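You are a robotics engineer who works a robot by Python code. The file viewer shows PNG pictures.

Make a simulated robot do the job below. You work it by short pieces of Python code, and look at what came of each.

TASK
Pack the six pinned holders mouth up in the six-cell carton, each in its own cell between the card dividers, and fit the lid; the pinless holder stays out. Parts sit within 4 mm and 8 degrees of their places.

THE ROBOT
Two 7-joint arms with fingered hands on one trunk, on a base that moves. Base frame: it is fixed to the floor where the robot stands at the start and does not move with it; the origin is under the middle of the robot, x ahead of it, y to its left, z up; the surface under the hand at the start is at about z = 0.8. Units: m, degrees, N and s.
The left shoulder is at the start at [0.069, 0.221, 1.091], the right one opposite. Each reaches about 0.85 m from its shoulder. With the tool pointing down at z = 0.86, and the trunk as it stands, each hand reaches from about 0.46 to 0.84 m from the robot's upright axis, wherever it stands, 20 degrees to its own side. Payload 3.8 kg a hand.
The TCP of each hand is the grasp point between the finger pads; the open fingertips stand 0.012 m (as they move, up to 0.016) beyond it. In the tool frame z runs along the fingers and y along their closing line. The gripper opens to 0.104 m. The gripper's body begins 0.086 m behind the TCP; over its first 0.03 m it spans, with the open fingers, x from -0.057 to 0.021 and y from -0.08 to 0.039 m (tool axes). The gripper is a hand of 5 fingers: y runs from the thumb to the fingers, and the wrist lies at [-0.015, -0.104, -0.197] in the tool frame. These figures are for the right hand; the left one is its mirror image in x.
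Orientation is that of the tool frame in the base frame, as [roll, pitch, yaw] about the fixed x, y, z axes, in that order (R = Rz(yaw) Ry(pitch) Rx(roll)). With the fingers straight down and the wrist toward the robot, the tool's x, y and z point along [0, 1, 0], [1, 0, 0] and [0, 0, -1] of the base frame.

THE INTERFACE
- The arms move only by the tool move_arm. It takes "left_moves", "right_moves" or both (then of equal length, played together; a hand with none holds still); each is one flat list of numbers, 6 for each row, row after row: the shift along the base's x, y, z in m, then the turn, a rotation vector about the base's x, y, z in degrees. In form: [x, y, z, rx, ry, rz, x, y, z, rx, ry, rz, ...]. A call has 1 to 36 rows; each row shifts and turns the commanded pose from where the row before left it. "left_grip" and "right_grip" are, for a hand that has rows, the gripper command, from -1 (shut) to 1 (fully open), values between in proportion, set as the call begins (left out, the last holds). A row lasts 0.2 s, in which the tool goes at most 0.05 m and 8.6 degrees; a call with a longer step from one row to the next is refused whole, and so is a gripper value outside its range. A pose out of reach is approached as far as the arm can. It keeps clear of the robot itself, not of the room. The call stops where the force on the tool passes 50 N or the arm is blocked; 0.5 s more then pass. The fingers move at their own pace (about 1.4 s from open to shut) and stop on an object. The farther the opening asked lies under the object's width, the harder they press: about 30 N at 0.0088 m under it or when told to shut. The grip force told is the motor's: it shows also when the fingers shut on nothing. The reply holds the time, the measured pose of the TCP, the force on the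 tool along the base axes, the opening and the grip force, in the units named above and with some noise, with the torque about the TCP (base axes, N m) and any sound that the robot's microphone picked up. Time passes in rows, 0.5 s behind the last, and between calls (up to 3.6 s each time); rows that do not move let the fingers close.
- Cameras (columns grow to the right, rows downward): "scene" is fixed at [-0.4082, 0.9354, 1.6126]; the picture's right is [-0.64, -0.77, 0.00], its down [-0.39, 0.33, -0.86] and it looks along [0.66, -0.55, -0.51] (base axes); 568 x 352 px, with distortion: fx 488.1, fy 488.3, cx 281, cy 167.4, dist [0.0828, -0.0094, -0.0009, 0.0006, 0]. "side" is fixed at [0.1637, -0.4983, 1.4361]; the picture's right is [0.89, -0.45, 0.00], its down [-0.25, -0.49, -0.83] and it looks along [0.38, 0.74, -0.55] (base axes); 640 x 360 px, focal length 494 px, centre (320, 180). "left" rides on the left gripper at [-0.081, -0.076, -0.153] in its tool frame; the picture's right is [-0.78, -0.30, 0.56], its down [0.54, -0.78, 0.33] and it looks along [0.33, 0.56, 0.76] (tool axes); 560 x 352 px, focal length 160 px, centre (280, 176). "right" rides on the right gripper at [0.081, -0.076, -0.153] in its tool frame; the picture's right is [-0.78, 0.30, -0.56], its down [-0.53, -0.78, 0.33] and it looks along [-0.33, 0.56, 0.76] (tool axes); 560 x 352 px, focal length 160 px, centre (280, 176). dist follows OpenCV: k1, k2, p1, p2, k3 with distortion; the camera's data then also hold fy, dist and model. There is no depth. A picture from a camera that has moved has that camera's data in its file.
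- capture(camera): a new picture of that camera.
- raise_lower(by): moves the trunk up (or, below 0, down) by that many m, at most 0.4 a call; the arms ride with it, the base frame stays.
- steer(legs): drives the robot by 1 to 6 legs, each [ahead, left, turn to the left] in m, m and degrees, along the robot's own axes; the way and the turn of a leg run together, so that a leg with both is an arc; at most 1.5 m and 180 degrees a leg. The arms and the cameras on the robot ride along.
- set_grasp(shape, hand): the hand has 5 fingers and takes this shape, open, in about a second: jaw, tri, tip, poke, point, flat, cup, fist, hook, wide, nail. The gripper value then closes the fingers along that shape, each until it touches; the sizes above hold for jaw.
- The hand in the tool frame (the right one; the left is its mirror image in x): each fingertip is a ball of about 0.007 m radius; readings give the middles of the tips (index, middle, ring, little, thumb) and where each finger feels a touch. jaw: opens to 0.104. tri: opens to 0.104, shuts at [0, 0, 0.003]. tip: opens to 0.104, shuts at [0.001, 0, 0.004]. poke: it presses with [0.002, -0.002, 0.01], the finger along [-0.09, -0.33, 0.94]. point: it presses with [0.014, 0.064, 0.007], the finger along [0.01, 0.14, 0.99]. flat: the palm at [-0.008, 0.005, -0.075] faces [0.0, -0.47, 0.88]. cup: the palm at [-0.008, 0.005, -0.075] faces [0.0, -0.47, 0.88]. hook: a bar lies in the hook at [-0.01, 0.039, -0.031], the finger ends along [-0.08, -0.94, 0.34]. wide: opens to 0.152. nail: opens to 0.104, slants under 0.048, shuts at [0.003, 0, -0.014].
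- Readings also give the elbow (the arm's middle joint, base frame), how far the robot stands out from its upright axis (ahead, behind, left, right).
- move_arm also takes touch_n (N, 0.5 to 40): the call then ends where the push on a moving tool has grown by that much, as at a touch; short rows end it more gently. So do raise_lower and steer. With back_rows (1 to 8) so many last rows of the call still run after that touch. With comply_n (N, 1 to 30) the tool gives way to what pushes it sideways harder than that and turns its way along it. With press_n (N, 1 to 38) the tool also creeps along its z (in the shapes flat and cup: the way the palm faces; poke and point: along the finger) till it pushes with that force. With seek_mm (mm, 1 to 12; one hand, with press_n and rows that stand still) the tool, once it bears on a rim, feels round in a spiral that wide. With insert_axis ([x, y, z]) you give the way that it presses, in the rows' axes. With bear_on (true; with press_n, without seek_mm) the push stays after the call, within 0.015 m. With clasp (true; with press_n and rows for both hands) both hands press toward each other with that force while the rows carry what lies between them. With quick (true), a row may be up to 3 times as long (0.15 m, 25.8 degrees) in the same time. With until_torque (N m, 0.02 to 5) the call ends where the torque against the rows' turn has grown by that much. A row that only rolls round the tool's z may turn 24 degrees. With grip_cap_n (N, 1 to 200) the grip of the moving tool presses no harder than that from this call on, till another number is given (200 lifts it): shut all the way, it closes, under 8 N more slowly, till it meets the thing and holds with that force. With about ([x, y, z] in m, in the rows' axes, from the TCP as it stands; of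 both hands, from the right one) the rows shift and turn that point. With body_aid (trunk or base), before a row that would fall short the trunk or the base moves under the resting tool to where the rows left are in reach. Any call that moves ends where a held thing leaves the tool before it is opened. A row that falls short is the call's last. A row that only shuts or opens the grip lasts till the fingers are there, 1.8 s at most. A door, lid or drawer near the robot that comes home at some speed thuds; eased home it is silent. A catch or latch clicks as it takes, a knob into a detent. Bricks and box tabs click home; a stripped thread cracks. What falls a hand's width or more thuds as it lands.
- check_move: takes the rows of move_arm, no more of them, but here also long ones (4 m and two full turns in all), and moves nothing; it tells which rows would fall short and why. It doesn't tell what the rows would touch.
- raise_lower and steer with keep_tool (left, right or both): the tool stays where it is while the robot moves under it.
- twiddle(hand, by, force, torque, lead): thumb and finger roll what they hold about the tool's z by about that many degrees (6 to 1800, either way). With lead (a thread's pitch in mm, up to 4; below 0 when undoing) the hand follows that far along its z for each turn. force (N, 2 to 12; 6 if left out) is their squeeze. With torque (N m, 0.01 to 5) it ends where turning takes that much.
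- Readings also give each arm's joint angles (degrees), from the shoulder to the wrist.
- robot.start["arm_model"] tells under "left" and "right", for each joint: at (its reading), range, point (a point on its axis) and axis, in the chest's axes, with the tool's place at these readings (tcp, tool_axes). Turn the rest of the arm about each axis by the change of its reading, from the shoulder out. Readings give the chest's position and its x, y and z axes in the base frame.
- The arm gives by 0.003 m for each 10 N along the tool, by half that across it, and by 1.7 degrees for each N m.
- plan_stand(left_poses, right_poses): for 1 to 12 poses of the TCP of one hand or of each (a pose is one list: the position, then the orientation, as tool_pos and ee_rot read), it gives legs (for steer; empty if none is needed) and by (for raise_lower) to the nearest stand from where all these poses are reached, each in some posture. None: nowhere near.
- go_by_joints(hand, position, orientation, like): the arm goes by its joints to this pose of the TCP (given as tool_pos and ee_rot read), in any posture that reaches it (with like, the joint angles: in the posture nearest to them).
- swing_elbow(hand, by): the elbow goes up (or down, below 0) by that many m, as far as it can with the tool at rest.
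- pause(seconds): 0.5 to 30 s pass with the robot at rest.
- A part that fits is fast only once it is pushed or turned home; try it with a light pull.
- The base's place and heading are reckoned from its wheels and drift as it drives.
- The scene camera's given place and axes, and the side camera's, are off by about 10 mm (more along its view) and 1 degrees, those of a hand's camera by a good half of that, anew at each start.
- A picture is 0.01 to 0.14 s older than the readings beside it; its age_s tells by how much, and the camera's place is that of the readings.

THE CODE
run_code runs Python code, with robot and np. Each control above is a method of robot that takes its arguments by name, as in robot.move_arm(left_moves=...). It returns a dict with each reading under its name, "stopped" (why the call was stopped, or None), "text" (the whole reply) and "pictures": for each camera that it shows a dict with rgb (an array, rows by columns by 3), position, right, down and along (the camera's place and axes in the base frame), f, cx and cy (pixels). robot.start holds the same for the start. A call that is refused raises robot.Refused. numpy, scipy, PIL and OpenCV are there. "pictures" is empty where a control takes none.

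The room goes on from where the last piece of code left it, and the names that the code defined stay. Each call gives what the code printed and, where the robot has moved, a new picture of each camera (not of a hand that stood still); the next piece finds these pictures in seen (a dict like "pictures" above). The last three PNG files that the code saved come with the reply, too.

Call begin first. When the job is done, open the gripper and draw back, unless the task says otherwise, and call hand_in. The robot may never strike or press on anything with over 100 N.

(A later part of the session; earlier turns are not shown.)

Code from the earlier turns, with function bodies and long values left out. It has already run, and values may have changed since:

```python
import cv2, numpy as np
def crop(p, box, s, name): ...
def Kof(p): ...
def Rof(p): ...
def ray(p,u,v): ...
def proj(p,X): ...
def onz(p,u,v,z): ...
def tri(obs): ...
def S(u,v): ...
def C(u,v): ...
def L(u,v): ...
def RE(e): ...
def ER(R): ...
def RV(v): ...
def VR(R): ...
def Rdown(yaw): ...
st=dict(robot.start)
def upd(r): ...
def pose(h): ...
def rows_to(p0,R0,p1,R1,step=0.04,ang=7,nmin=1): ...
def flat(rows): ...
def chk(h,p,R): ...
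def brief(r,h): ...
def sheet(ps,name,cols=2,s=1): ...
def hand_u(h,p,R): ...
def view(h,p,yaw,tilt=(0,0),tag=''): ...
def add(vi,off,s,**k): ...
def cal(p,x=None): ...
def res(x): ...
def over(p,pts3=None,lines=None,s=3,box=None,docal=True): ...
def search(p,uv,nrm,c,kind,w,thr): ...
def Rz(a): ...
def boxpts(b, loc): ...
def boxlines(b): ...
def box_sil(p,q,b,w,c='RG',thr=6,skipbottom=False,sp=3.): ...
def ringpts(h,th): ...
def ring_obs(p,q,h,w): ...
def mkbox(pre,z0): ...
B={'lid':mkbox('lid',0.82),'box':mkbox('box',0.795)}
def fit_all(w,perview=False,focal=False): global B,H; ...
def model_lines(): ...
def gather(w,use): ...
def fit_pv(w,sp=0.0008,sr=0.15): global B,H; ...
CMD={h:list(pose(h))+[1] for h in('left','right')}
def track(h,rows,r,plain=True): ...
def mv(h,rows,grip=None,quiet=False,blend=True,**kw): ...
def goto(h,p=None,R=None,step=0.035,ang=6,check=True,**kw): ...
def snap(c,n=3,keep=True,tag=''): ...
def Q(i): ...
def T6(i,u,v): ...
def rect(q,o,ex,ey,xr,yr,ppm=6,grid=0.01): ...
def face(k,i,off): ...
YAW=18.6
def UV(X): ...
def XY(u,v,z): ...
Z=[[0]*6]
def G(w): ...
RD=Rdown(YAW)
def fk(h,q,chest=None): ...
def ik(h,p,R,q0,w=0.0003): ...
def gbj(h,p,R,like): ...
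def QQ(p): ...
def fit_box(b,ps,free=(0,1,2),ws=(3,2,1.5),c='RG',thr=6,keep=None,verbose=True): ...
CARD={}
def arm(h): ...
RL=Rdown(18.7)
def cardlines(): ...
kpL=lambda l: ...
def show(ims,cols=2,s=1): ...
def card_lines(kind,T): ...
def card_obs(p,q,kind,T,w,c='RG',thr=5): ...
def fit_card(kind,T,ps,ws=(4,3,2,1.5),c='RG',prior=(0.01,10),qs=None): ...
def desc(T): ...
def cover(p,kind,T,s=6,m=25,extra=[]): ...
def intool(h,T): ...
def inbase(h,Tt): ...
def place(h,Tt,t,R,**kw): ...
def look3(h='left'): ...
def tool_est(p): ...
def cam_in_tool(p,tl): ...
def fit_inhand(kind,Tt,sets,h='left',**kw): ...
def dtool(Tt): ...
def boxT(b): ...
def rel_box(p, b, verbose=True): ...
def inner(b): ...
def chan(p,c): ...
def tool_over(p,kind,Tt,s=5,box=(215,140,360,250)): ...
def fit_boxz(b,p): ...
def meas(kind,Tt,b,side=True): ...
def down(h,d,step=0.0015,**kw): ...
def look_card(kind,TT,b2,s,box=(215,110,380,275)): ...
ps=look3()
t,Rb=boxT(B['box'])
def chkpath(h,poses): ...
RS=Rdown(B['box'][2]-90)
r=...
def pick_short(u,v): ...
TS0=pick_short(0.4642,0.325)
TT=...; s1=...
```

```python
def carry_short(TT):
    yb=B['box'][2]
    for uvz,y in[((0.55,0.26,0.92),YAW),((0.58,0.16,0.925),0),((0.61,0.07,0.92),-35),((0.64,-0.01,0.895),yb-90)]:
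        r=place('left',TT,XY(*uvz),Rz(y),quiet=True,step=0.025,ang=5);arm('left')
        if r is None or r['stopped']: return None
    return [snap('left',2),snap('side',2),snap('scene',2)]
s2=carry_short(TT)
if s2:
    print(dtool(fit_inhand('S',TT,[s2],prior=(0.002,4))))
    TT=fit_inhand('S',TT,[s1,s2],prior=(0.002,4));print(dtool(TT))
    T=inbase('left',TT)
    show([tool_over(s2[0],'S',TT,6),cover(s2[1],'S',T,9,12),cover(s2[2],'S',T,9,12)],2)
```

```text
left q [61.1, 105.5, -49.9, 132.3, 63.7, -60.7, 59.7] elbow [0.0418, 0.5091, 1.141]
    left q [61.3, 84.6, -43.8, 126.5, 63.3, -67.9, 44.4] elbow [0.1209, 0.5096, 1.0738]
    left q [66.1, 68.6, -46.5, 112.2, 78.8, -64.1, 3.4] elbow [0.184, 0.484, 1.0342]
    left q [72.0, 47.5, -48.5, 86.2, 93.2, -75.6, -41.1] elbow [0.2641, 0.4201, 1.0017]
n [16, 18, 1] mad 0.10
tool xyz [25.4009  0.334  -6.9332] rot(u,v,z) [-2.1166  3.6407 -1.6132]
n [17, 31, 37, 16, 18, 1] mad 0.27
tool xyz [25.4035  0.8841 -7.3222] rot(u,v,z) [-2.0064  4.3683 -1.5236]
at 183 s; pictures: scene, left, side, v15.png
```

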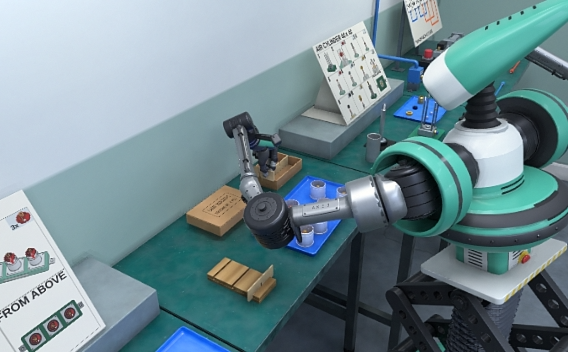

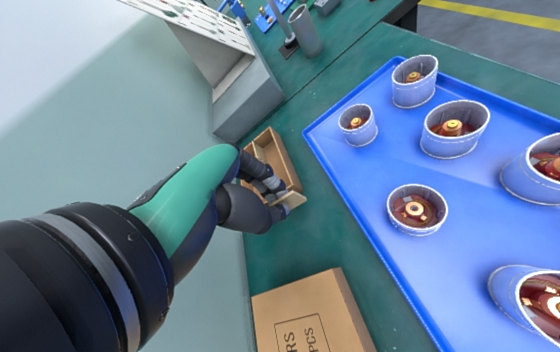

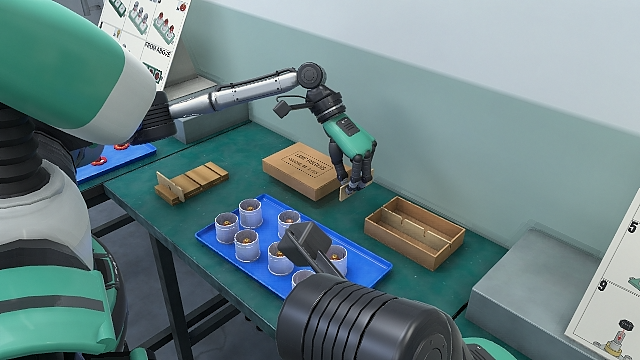

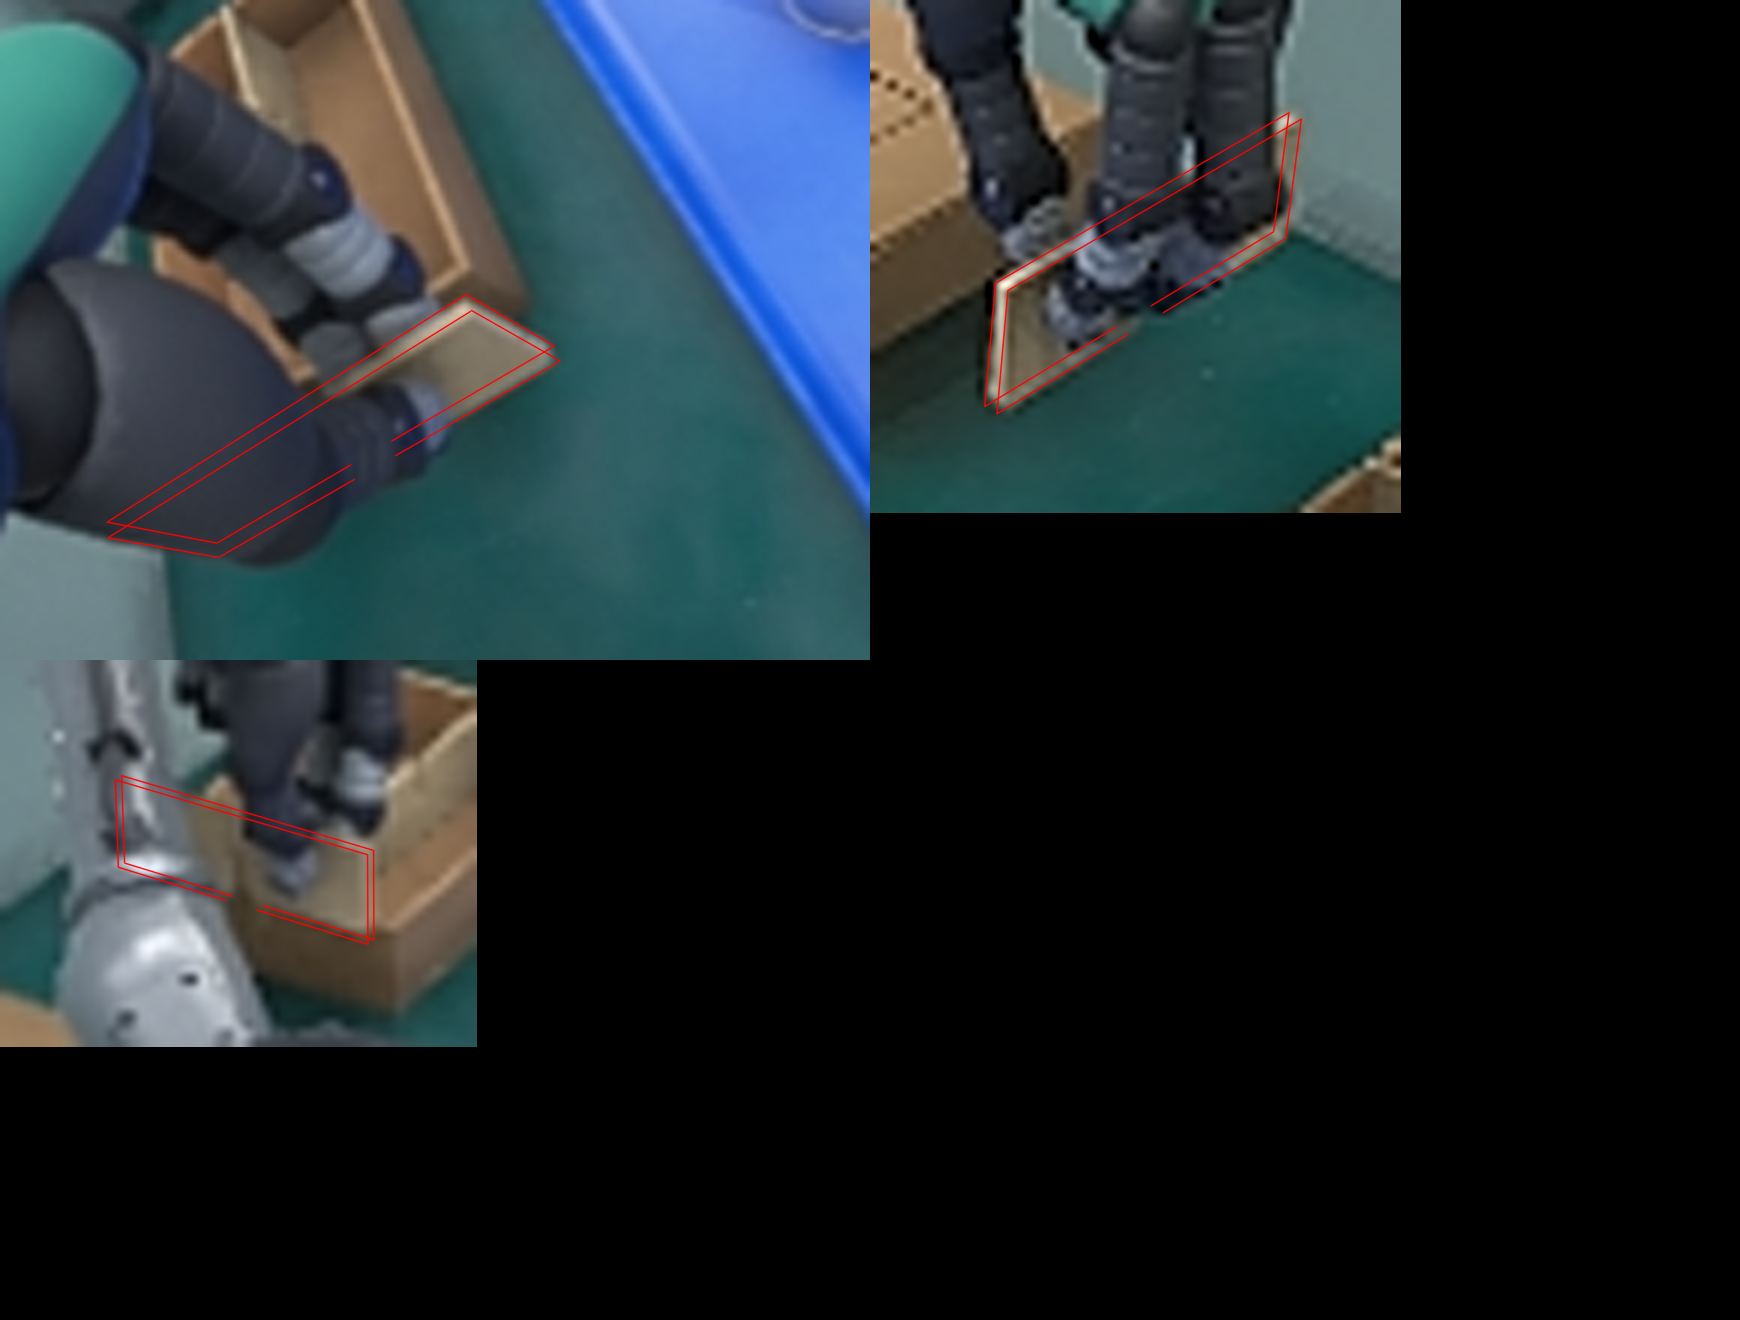

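```python
def slotT(b,side,dz):
    t,Rb=boxT(b);return t+Rb@np.array([0,side*0.026+0.0003,dz]),Rb@Rz(-90)
def carton_lines(b):
    t,Rb=boxT(b);l=[np.array([[-.0505,-.0763,0],[.0505,-.0763,0],[.0505,.0763,0],[-.0505,.0763,0],[-.0505,-.0763,0]])]
    for s in(-1,1): l.append(np.array([[-.055,s*.026+.0003,0],[.055,s*.026+.0003,0]]))
    return [x@Rb.T+t for x in l]
def look_s(TT,b2,s,box=(215,130,345,260)):
    T=inbase('left',TT)
    show([over(rel_box(s[0],0),lines=card_lines('S',T)+carton_lines(b2),s=7.5,box=box),over(s[0],s=7.5,box=box),over(s[1],lines=card_lines('S',T)+carton_lines(B['box']),s=8,box=(355,170,475,275)),over(s[1],s=8,box=(355,170,475,275)),over(s[2],lines=card_lines('S',T)+carton_lines(B['box']),s=12,box=(240,135,310,190)),over(s[2],s=12,box=(240,135,310,190))],2)
def meas_s(Tt,b,prior=(0.0005,0.7)):
    s=[snap('left',2),snap('side',2),snap('scene',2)]
    Tt=fit_inhand('S',Tt,[s],c='GB',prior=prior,ws=(2,1.5))
    b2=fit_box(b,[rel_box(s[0],b)]);b3=fit_box(b,[s[1]]);T=inbase('left',Tt);t,Rb=boxT(b2)
    print(dtool(Tt));print(' card in carton',Rb.T@(T[0]-t)*1000,VR(Rb.T@T[1]@Rz(90)),'near-bottom corner',Rb.T@(T[0]+T[1]@[0,-0.05,-0.033]-t)*1000)
    return Tt,b2,s
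place('left',TT,*slotT(B['box'],-1,0.06),quiet=True,step=0.025);arm('left')
place('left',TT,*slotT(B['box'],-1,0.0375),step=0.006);arm('left')
TT1,b2,s=meas_s(TT,B['box']);look_s(TT1,b2,s)
```

```text
left q [82.5, 22.4, -55.5, 63.4, 84.5, -70.3, -38.5] elbow [0.3343, 0.3116, 1.0146]
left t=186.0 pos=[0.6597, 0.0492, 0.8661] rot=[175.7, -1.7, 21.6] F=[0.6, -0.2, 0.0] T=[0.02, 0.0, 0.03] w=0.0017 gf=9.6 | left_touch: [[-0.0077, 0.0003, 0.0026], [0.0086, 0.0013, 0.0035], -, -, [0.0011, -0.0018, 0.0033]] | left joints allow a turn about the tool's z of: [30.0, -150.0]
    left q [80.2, 22.4, -55.5, 63.2, 84.0, -68.3, -39.9] elbow [0.3331, 0.3107, 1.0007]
n [37, 12, 13] mad 0.16
uv [ 665.5854 -136.273 ] yaw 20.00 size [108.0194 161.3042] z [800.7799 837.384 ] n 84 mad 0.14
uv [ 665.141  -136.7355] yaw 19.85 size [108.0194 161.3042] z [800.7799 837.384 ] n 75 mad 0.26
tool xyz [25.438  -0.4975 -8.4166] rot(u,v,z) [-2.028   1.4737 -1.5572]
 card in carton [ -0.1347 -24.1946  38.4029] [-2.8822  0.0129 -0.1188] near-bottom corner [-50.1438 -25.75     5.4533]
at 186 s; pictures: scene, left, side, v16.png
```

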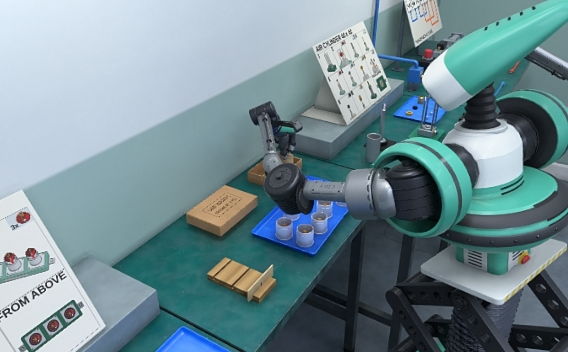

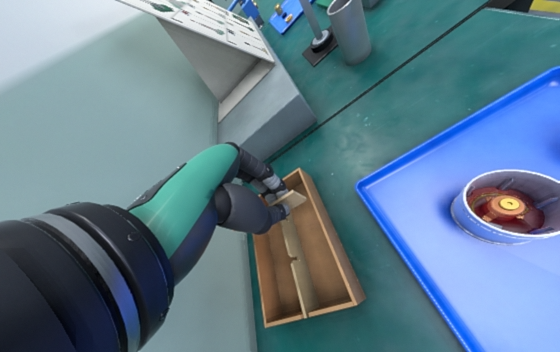

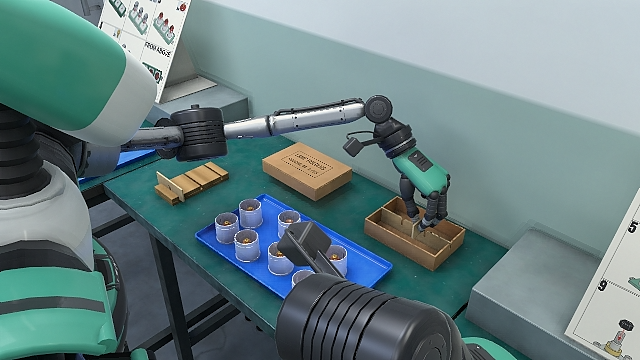

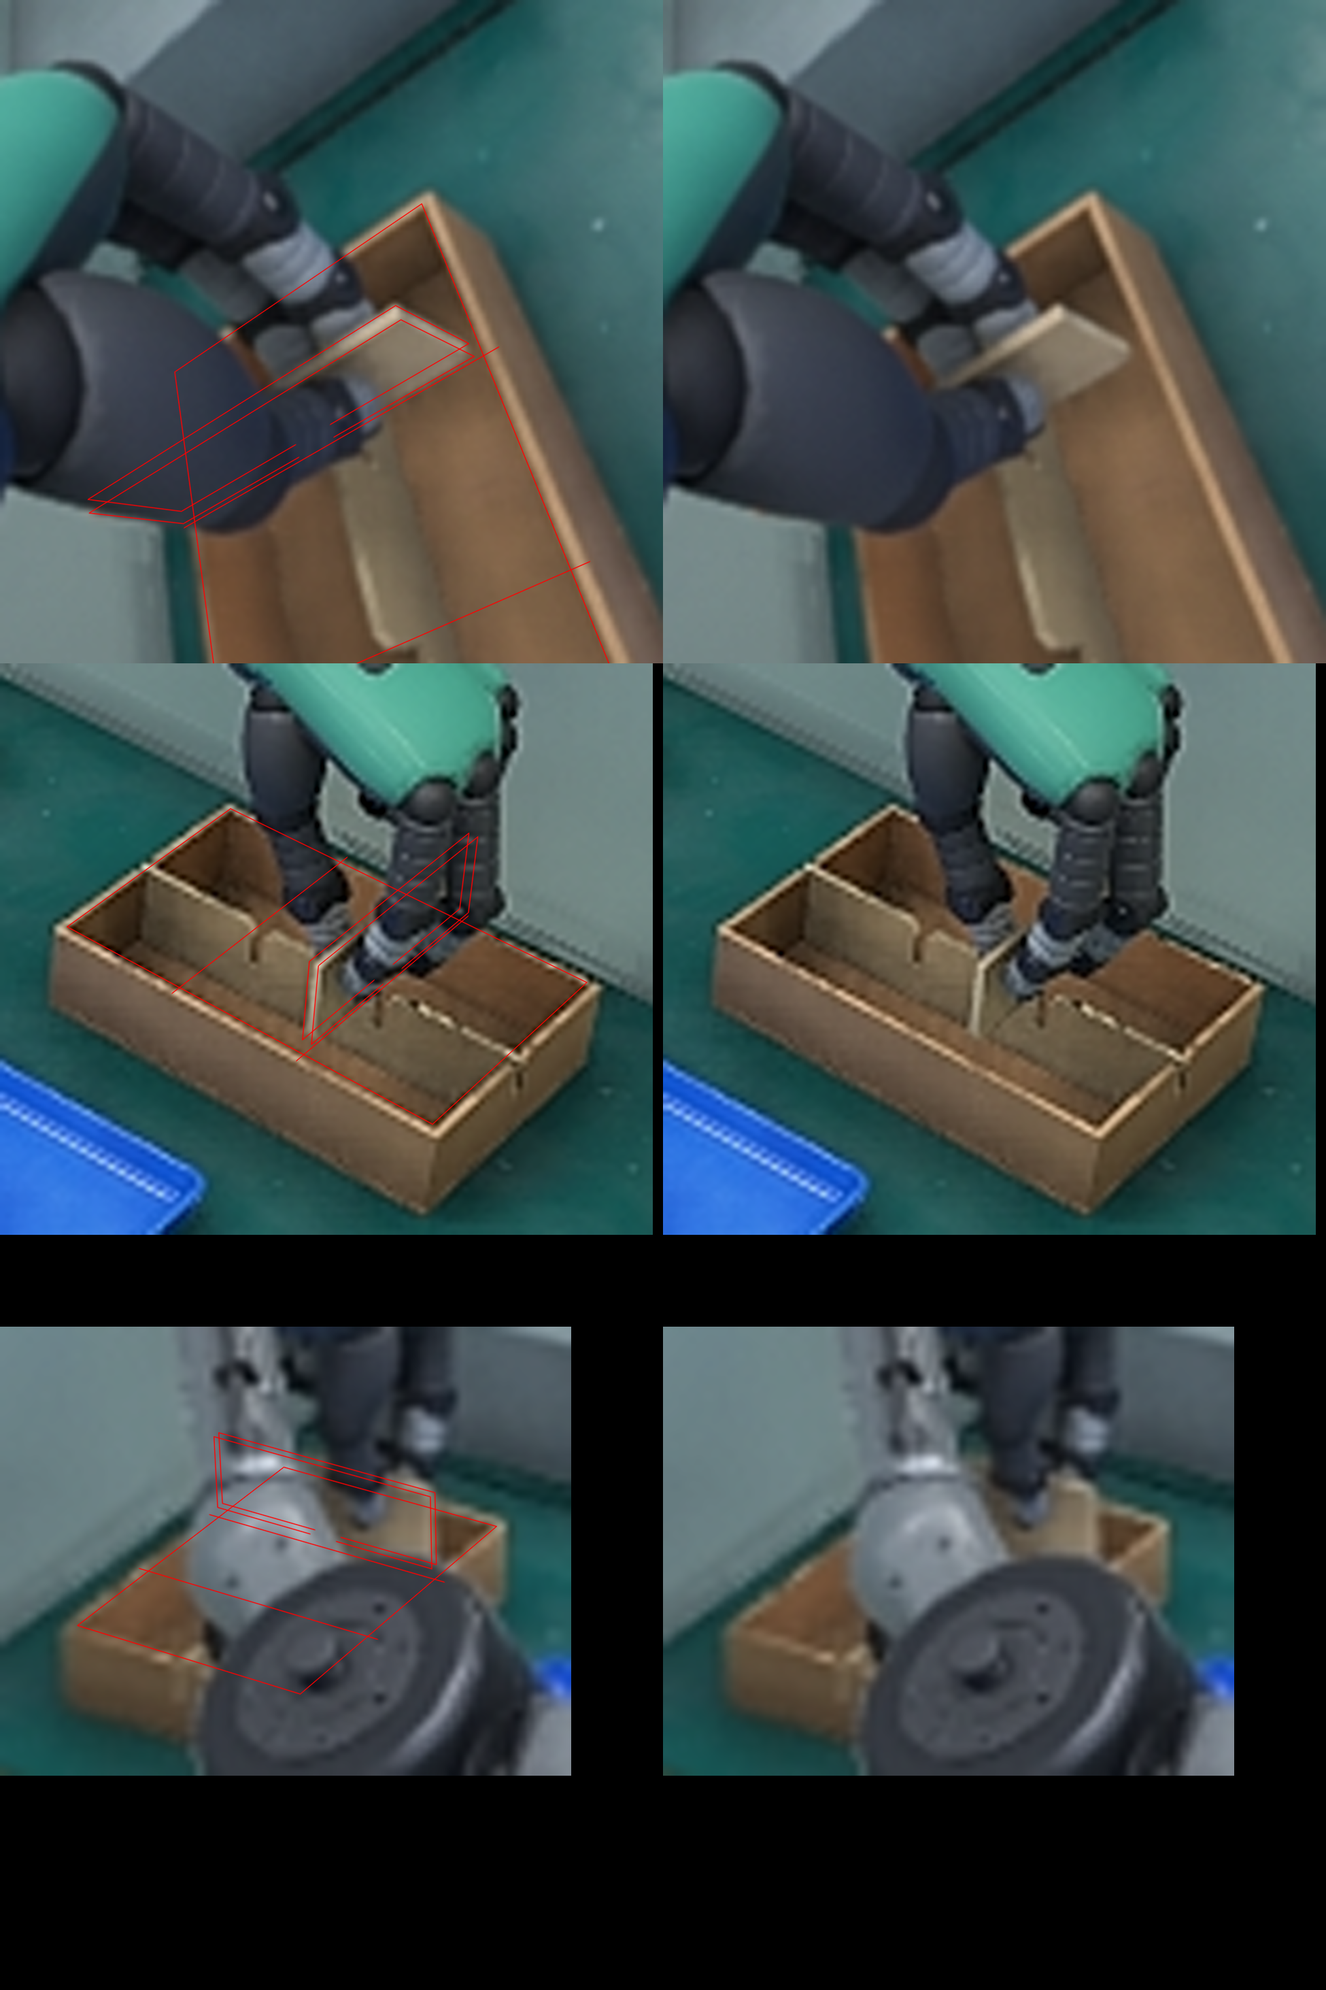

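```python
TT=TT1
bb=(b2+B['box'])/2
place('left',TT,*slotT(bb,-1,0.0365),step=0.003,quiet=True)
TT,b2,s=meas_s(TT,B['box'])
r=down('left',0.012,step=0.001,touch_n=2)
TT1,b2,s=meas_s(TT,B['box']);look_s(TT1,b2,s)
```

```text
n [37, 13, 6] mad 0.17
uv [ 666.0096 -135.7936] yaw 19.99 size [108.0194 161.3042] z [800.7799 837.384 ] n 83 mad 0.15
uv [ 665.1158 -136.7402] yaw 19.85 size [108.0194 161.3042] z [800.7799 837.384 ] n 75 mad 0.27
tool xyz [25.4083 -0.5014 -8.4161] rot(u,v,z) [-2.0368  1.4351 -1.5435]
 card in carton [ -0.4909 -26.2928  36.5284] [-0.0635 -0.0038 -0.0046] near-bottom corner [-50.4888 -26.3253   3.5251]
left t=189.7 pos=[0.6594, 0.049, 0.8523] rot=[178.3, -2.1, 21.5] F=[-0.6, -0.6, -0.7] T=[0.01, -0.04, 0.01] w=0.0017 gf=9.7 | left_touch: [[-0.0083, 0.0017, 0.0037], [0.0084, 0.0011, 0.0028], -, -, [0.0003, -0.0017, 0.0026]] | left joints allow a turn about the tool's z of: [30.0, -150.0]
n [33, 13, 4] mad 0.16
uv [ 665.9478 -136.8423] yaw 20.00 size [108.0194 161.3042] z [800.7799 837.384 ] n 83 mad 0.15
uv [ 665.1456 -136.7436] yaw 19.88 size [108.0194 161.3042] z [800.7799 837.384 ] n 74 mad 0.27
tool xyz [25.4356 -0.5136 -8.4177] rot(u,v,z) [-2.0405  1.3606 -1.5463]
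 card in carton [ -0.3815 -25.2328  24.5307] [-0.138  -0.0011 -0.0193] near-bottom corner [-50.3809 -25.2954  -8.4702]
at 190 s; pictures: scene, left, side, v17.png
```

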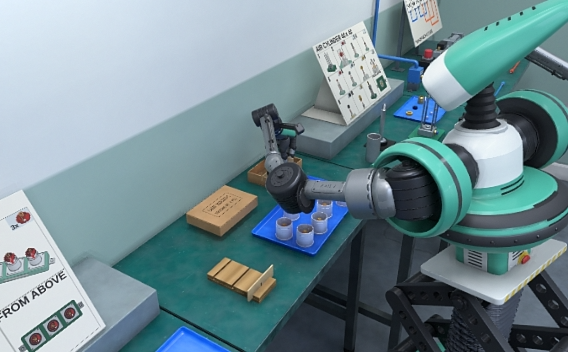

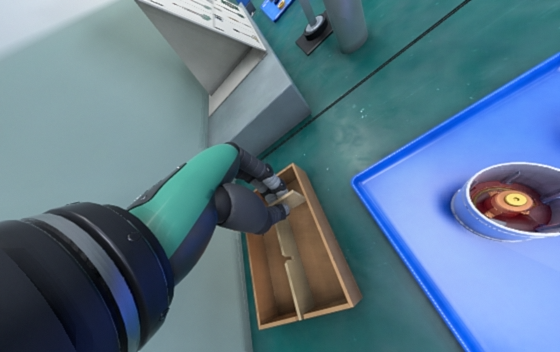

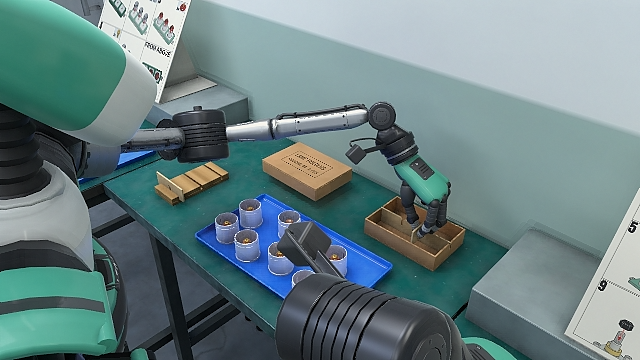

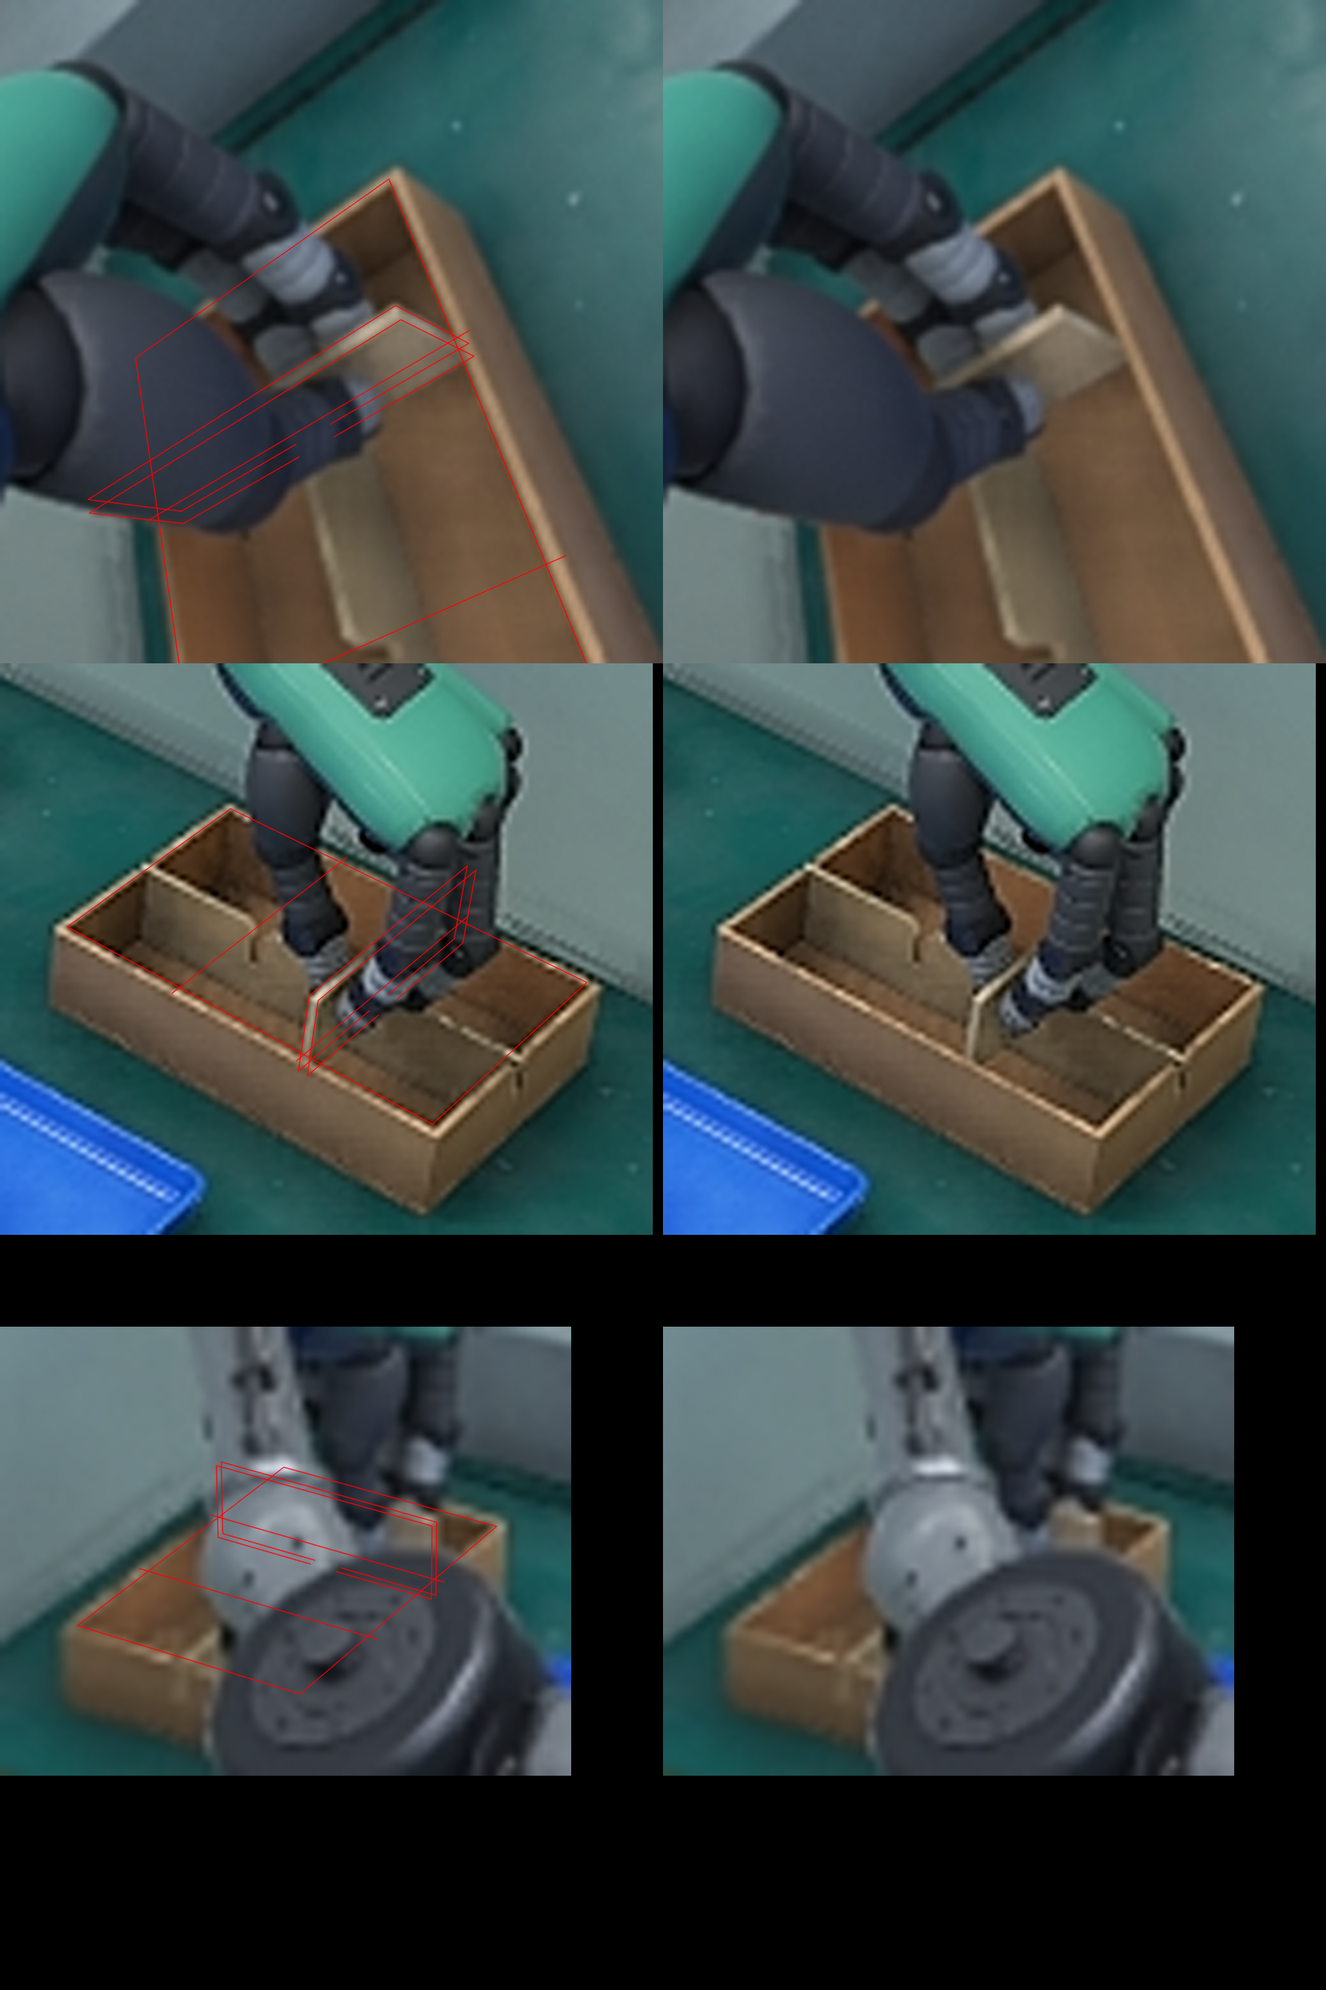

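```python
TT=TT1
r=down('left',0.028,step=0.001,touch_n=3)
print(UV(inbase('left',TT)[0]))
r=upd(robot.pause(seconds=0.5));print(brief(r,'left'))
TT1,b2,s=meas_s(TT,B['box']);look_s(TT1,b2,s)
```

```text
left t=195.9 pos=[0.661, 0.0488, 0.8269] rot=[178.3, -2.1, 21.5] F=[0.0, 0.5, 1.3] T=[0.01, 0.04, 0.0] w=0.0002 gf=9.1 STOP=stopped in row 28 (left hand): the force on the tool changed by as much as was asked; the commanded pose now lies on the row's line, as far along as the tool got | left_touch: [[-0.0078, 0.0007, 0.0042], [0.0083, 0.0013, 0.0029], -, -, [0.0014, -0.0025, 0.0023]] | left joints allow a turn about the tool's z of: [30.0, -150.0] | stopped in row 28 (left hand): the force on the tool changed by as much as was asked; the commanded pose now lies on the row's line, as far along as the tool got
[ 0.6671 -0.1625  0.8362]
left t=196.4 pos=[0.661, 0.049, 0.8268] rot=[178.3, -2.1, 21.5] F=[0.3, 0.2, 0.9] T=[-0.01, 0.0, 0.02] w=0.0005 gf=9.3 meanF=[-0.02, 0.02, 1.33] | left_touch: [[-0.0082, 0.0009, 0.0023], [0.0094, 0.0011, 0.0031], -, -, [0.0004, -0.0019, 0.0034]]
n [20, 7, 0] mad 0.25
uv [ 666.5435 -136.9947] yaw 19.95 size [108.0194 161.3042] z [800.7799 837.384 ] n 85 mad 0.13
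uv [ 664.8559 -136.8852] yaw 19.78 size [108.0194 161.3042] z [800.7799 837.384 ] n 71 mad 0.27
tool xyz [25.4964 -0.5696 -7.5156] rot(u,v,z) [-2.0359  1.3402 -1.0716]
 card in carton [  0.0297 -25.5275  -2.0593] [-0.3382 -0.0848  0.4468] near-bottom corner [-49.9192 -26.1123 -35.1316]
at 196 s; pictures: scene, left, side, v18.png
```

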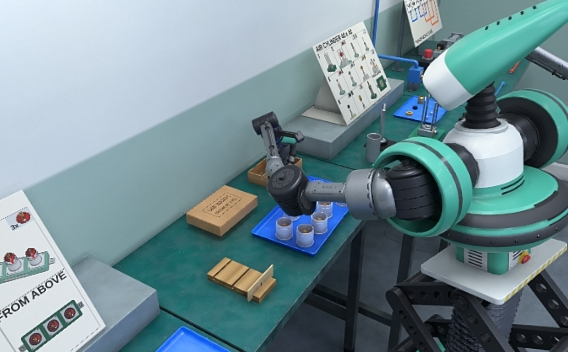

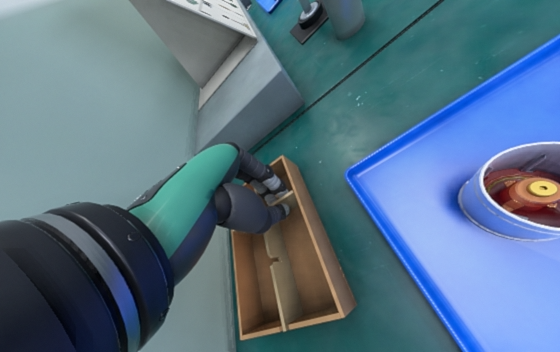

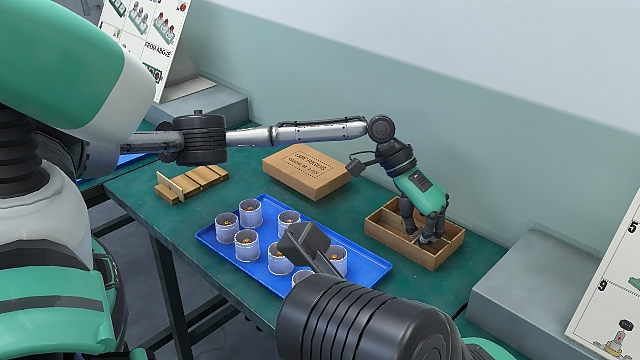

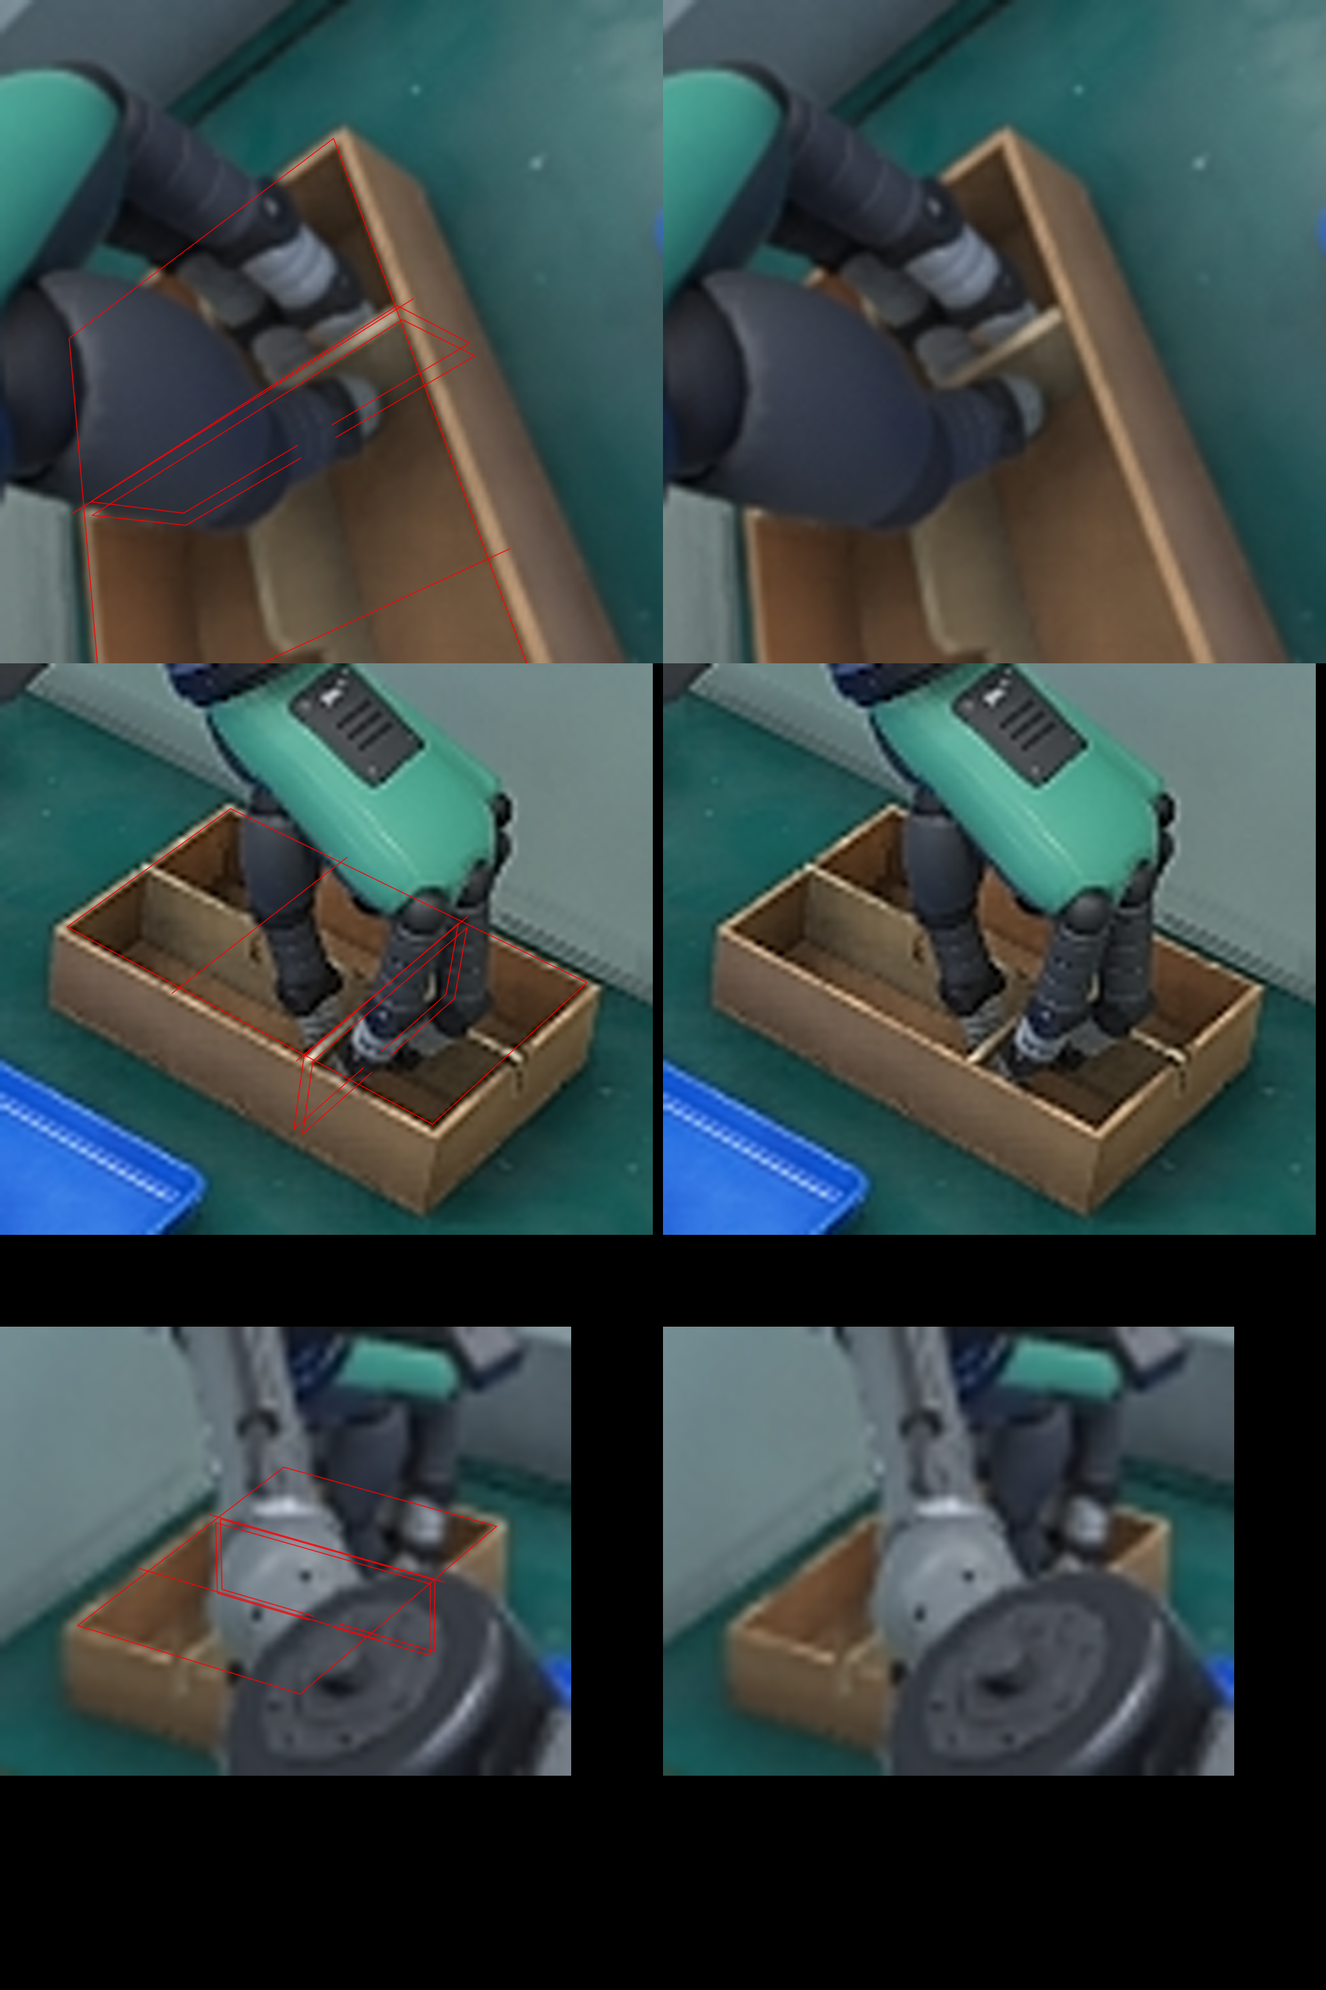

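```python
TT_A=TT
def release_card():
    r=mv('left',Z,grip=G(0.016),quiet=True)
    r=goto('left',CMD['left'][0]+[0,0,0.02],step=0.005,quiet=True,touch_n=3)
    r=goto('left',CMD['left'][0]+[0,0,0.05],step=0.02,quiet=True)
    goto('left',XY(0.63,-0.07,0.91),Rdown(-30),quiet=True)
    goto('left',XY(0.655,-0.02,0.90),RD,quiet=True);arm('left')
    ps=look3()
    B['box']=fit_box(B['box'],ps[:2])
    t,Rb=boxT(B['box'])
    show([rect(QQ(p),t,-Rb[:,1],Rb[:,0],(-0.095,0.095),(-0.07,0.07),5) for p in ps[:2]],2)
release_card()
```

```text
left q [80.3, 40.8, -61.0, 96.6, 41.0, -90.2, 63.4] elbow [0.2957, 0.3911, 1.0199]
uv [ 665.1227 -136.0663] yaw 19.86 size [108.0194 161.3042] z [800.7799 837.384 ] n 206 mad 0.26
at 205 s; pictures: scene, left, side, v19.png
```

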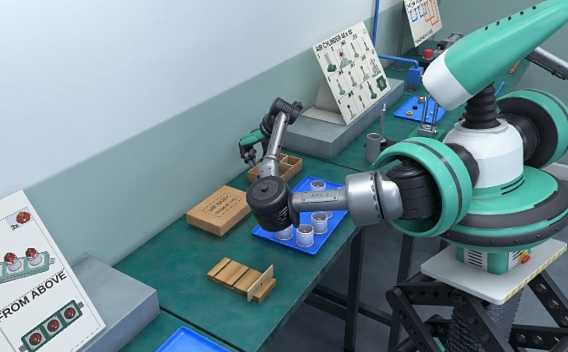

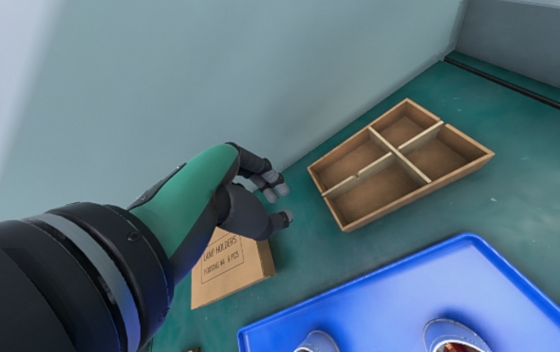

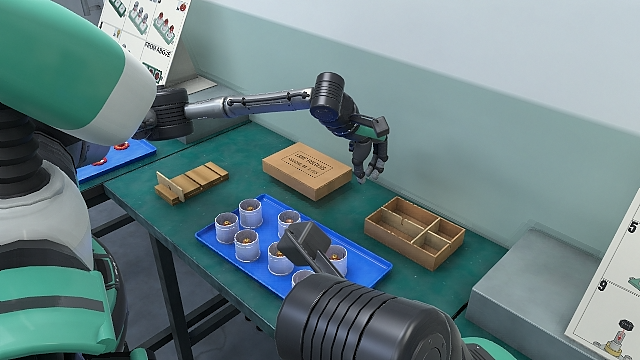

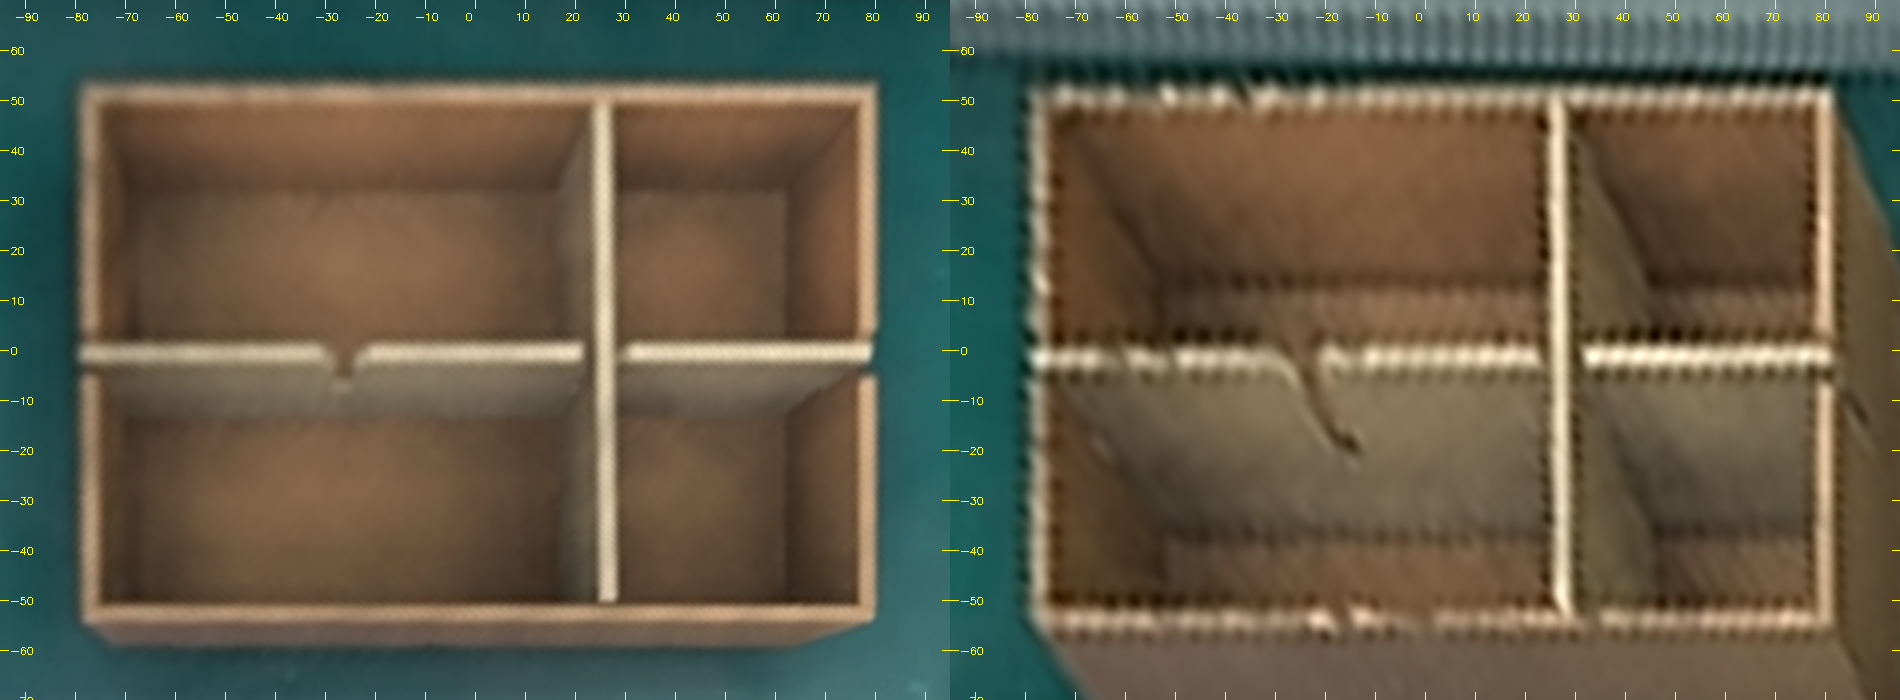

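```python
def trunk(by,**kw):
    r=upd(robot.raise_lower(by=by,**kw));print(brief(r,'left'),st['chest position'],st['robot x, y, heading'])
    for h in('left','right'): CMD[h]=list(pose(h))+[1]
    return r
mv('left',Z,grip=G(0.024),quiet=True)
goto('left',XY(0.60,0.12,0.915),RL,quiet=True)
trunk(0.10)
path=[(0.57,0.19,0.95),(0.52,0.27,0.90),(0.45,0.30,0.885),(0.4088,0.300,0.875),(0.4088,0.300,0.86)]
t_=chkpath('left',[(XY(*p),RL) for p in path+[(0.4088,0.3,0.833)]]);print(t_)
if 'every' in t_:
    for uvz in path:
        r=goto('left',XY(*uvz),RL,quiet=True);arm('left')
        if r is None: break
    CARD.pop('A',None)
    p1=snap('left');p2=snap('scene');fit_box(B['lid'],[p1])
    show([over(p1,lines=cardlines()+model_lines(),s=3,box=(220,0,560,330)),over(p2,lines=cardlines(),s=5,box=(170,170,310,320))],2)
```

```text
left t=209.1 pos=[0.5302, 0.3047, 1.0132] rot=[-179.8, -0.1, 108.7] F=[-0.9, 1.1, 0.1] T=[-0.01, 0.01, 0.01] w=0.024 gf=0.1 [-0.0044, 0.0008, 1.2058] [0.002, -0.0018, -0.1]
every row is in reach
    left q [29.0, 78.1, -28.6, 119.2, 47.9, -70.3, 57.9] elbow [0.0895, 0.5007, 1.1435]
    left q [18.8, 106.8, -41.6, 125.1, 45.5, -39.5, 75.4] elbow [0.0412, 0.508, 1.2706]
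    left q [26.0, 118.1, -60.9, 135.0, 27.2, -31.3, 92.4] elbow [0.0064, 0.4923, 1.3138]
    left q [31.8, 120.8, -72.4, 140.9, 14.5, -32.1, 100.5] elbow [-0.0141, 0.486, 1.3188]
    left q [31.8, 117.7, -74.3, 139.4, 12.0, -33.5, 101.2] elbow [-0.0092, 0.4946, 1.3032]
uv [652.1141 150.588 ] yaw 18.75 size [118.1497 170.2094] z [820.8427 852.9529] n 80 mad 0.53
at 214 s; pictures: scene, right, left, side, v20.png
```

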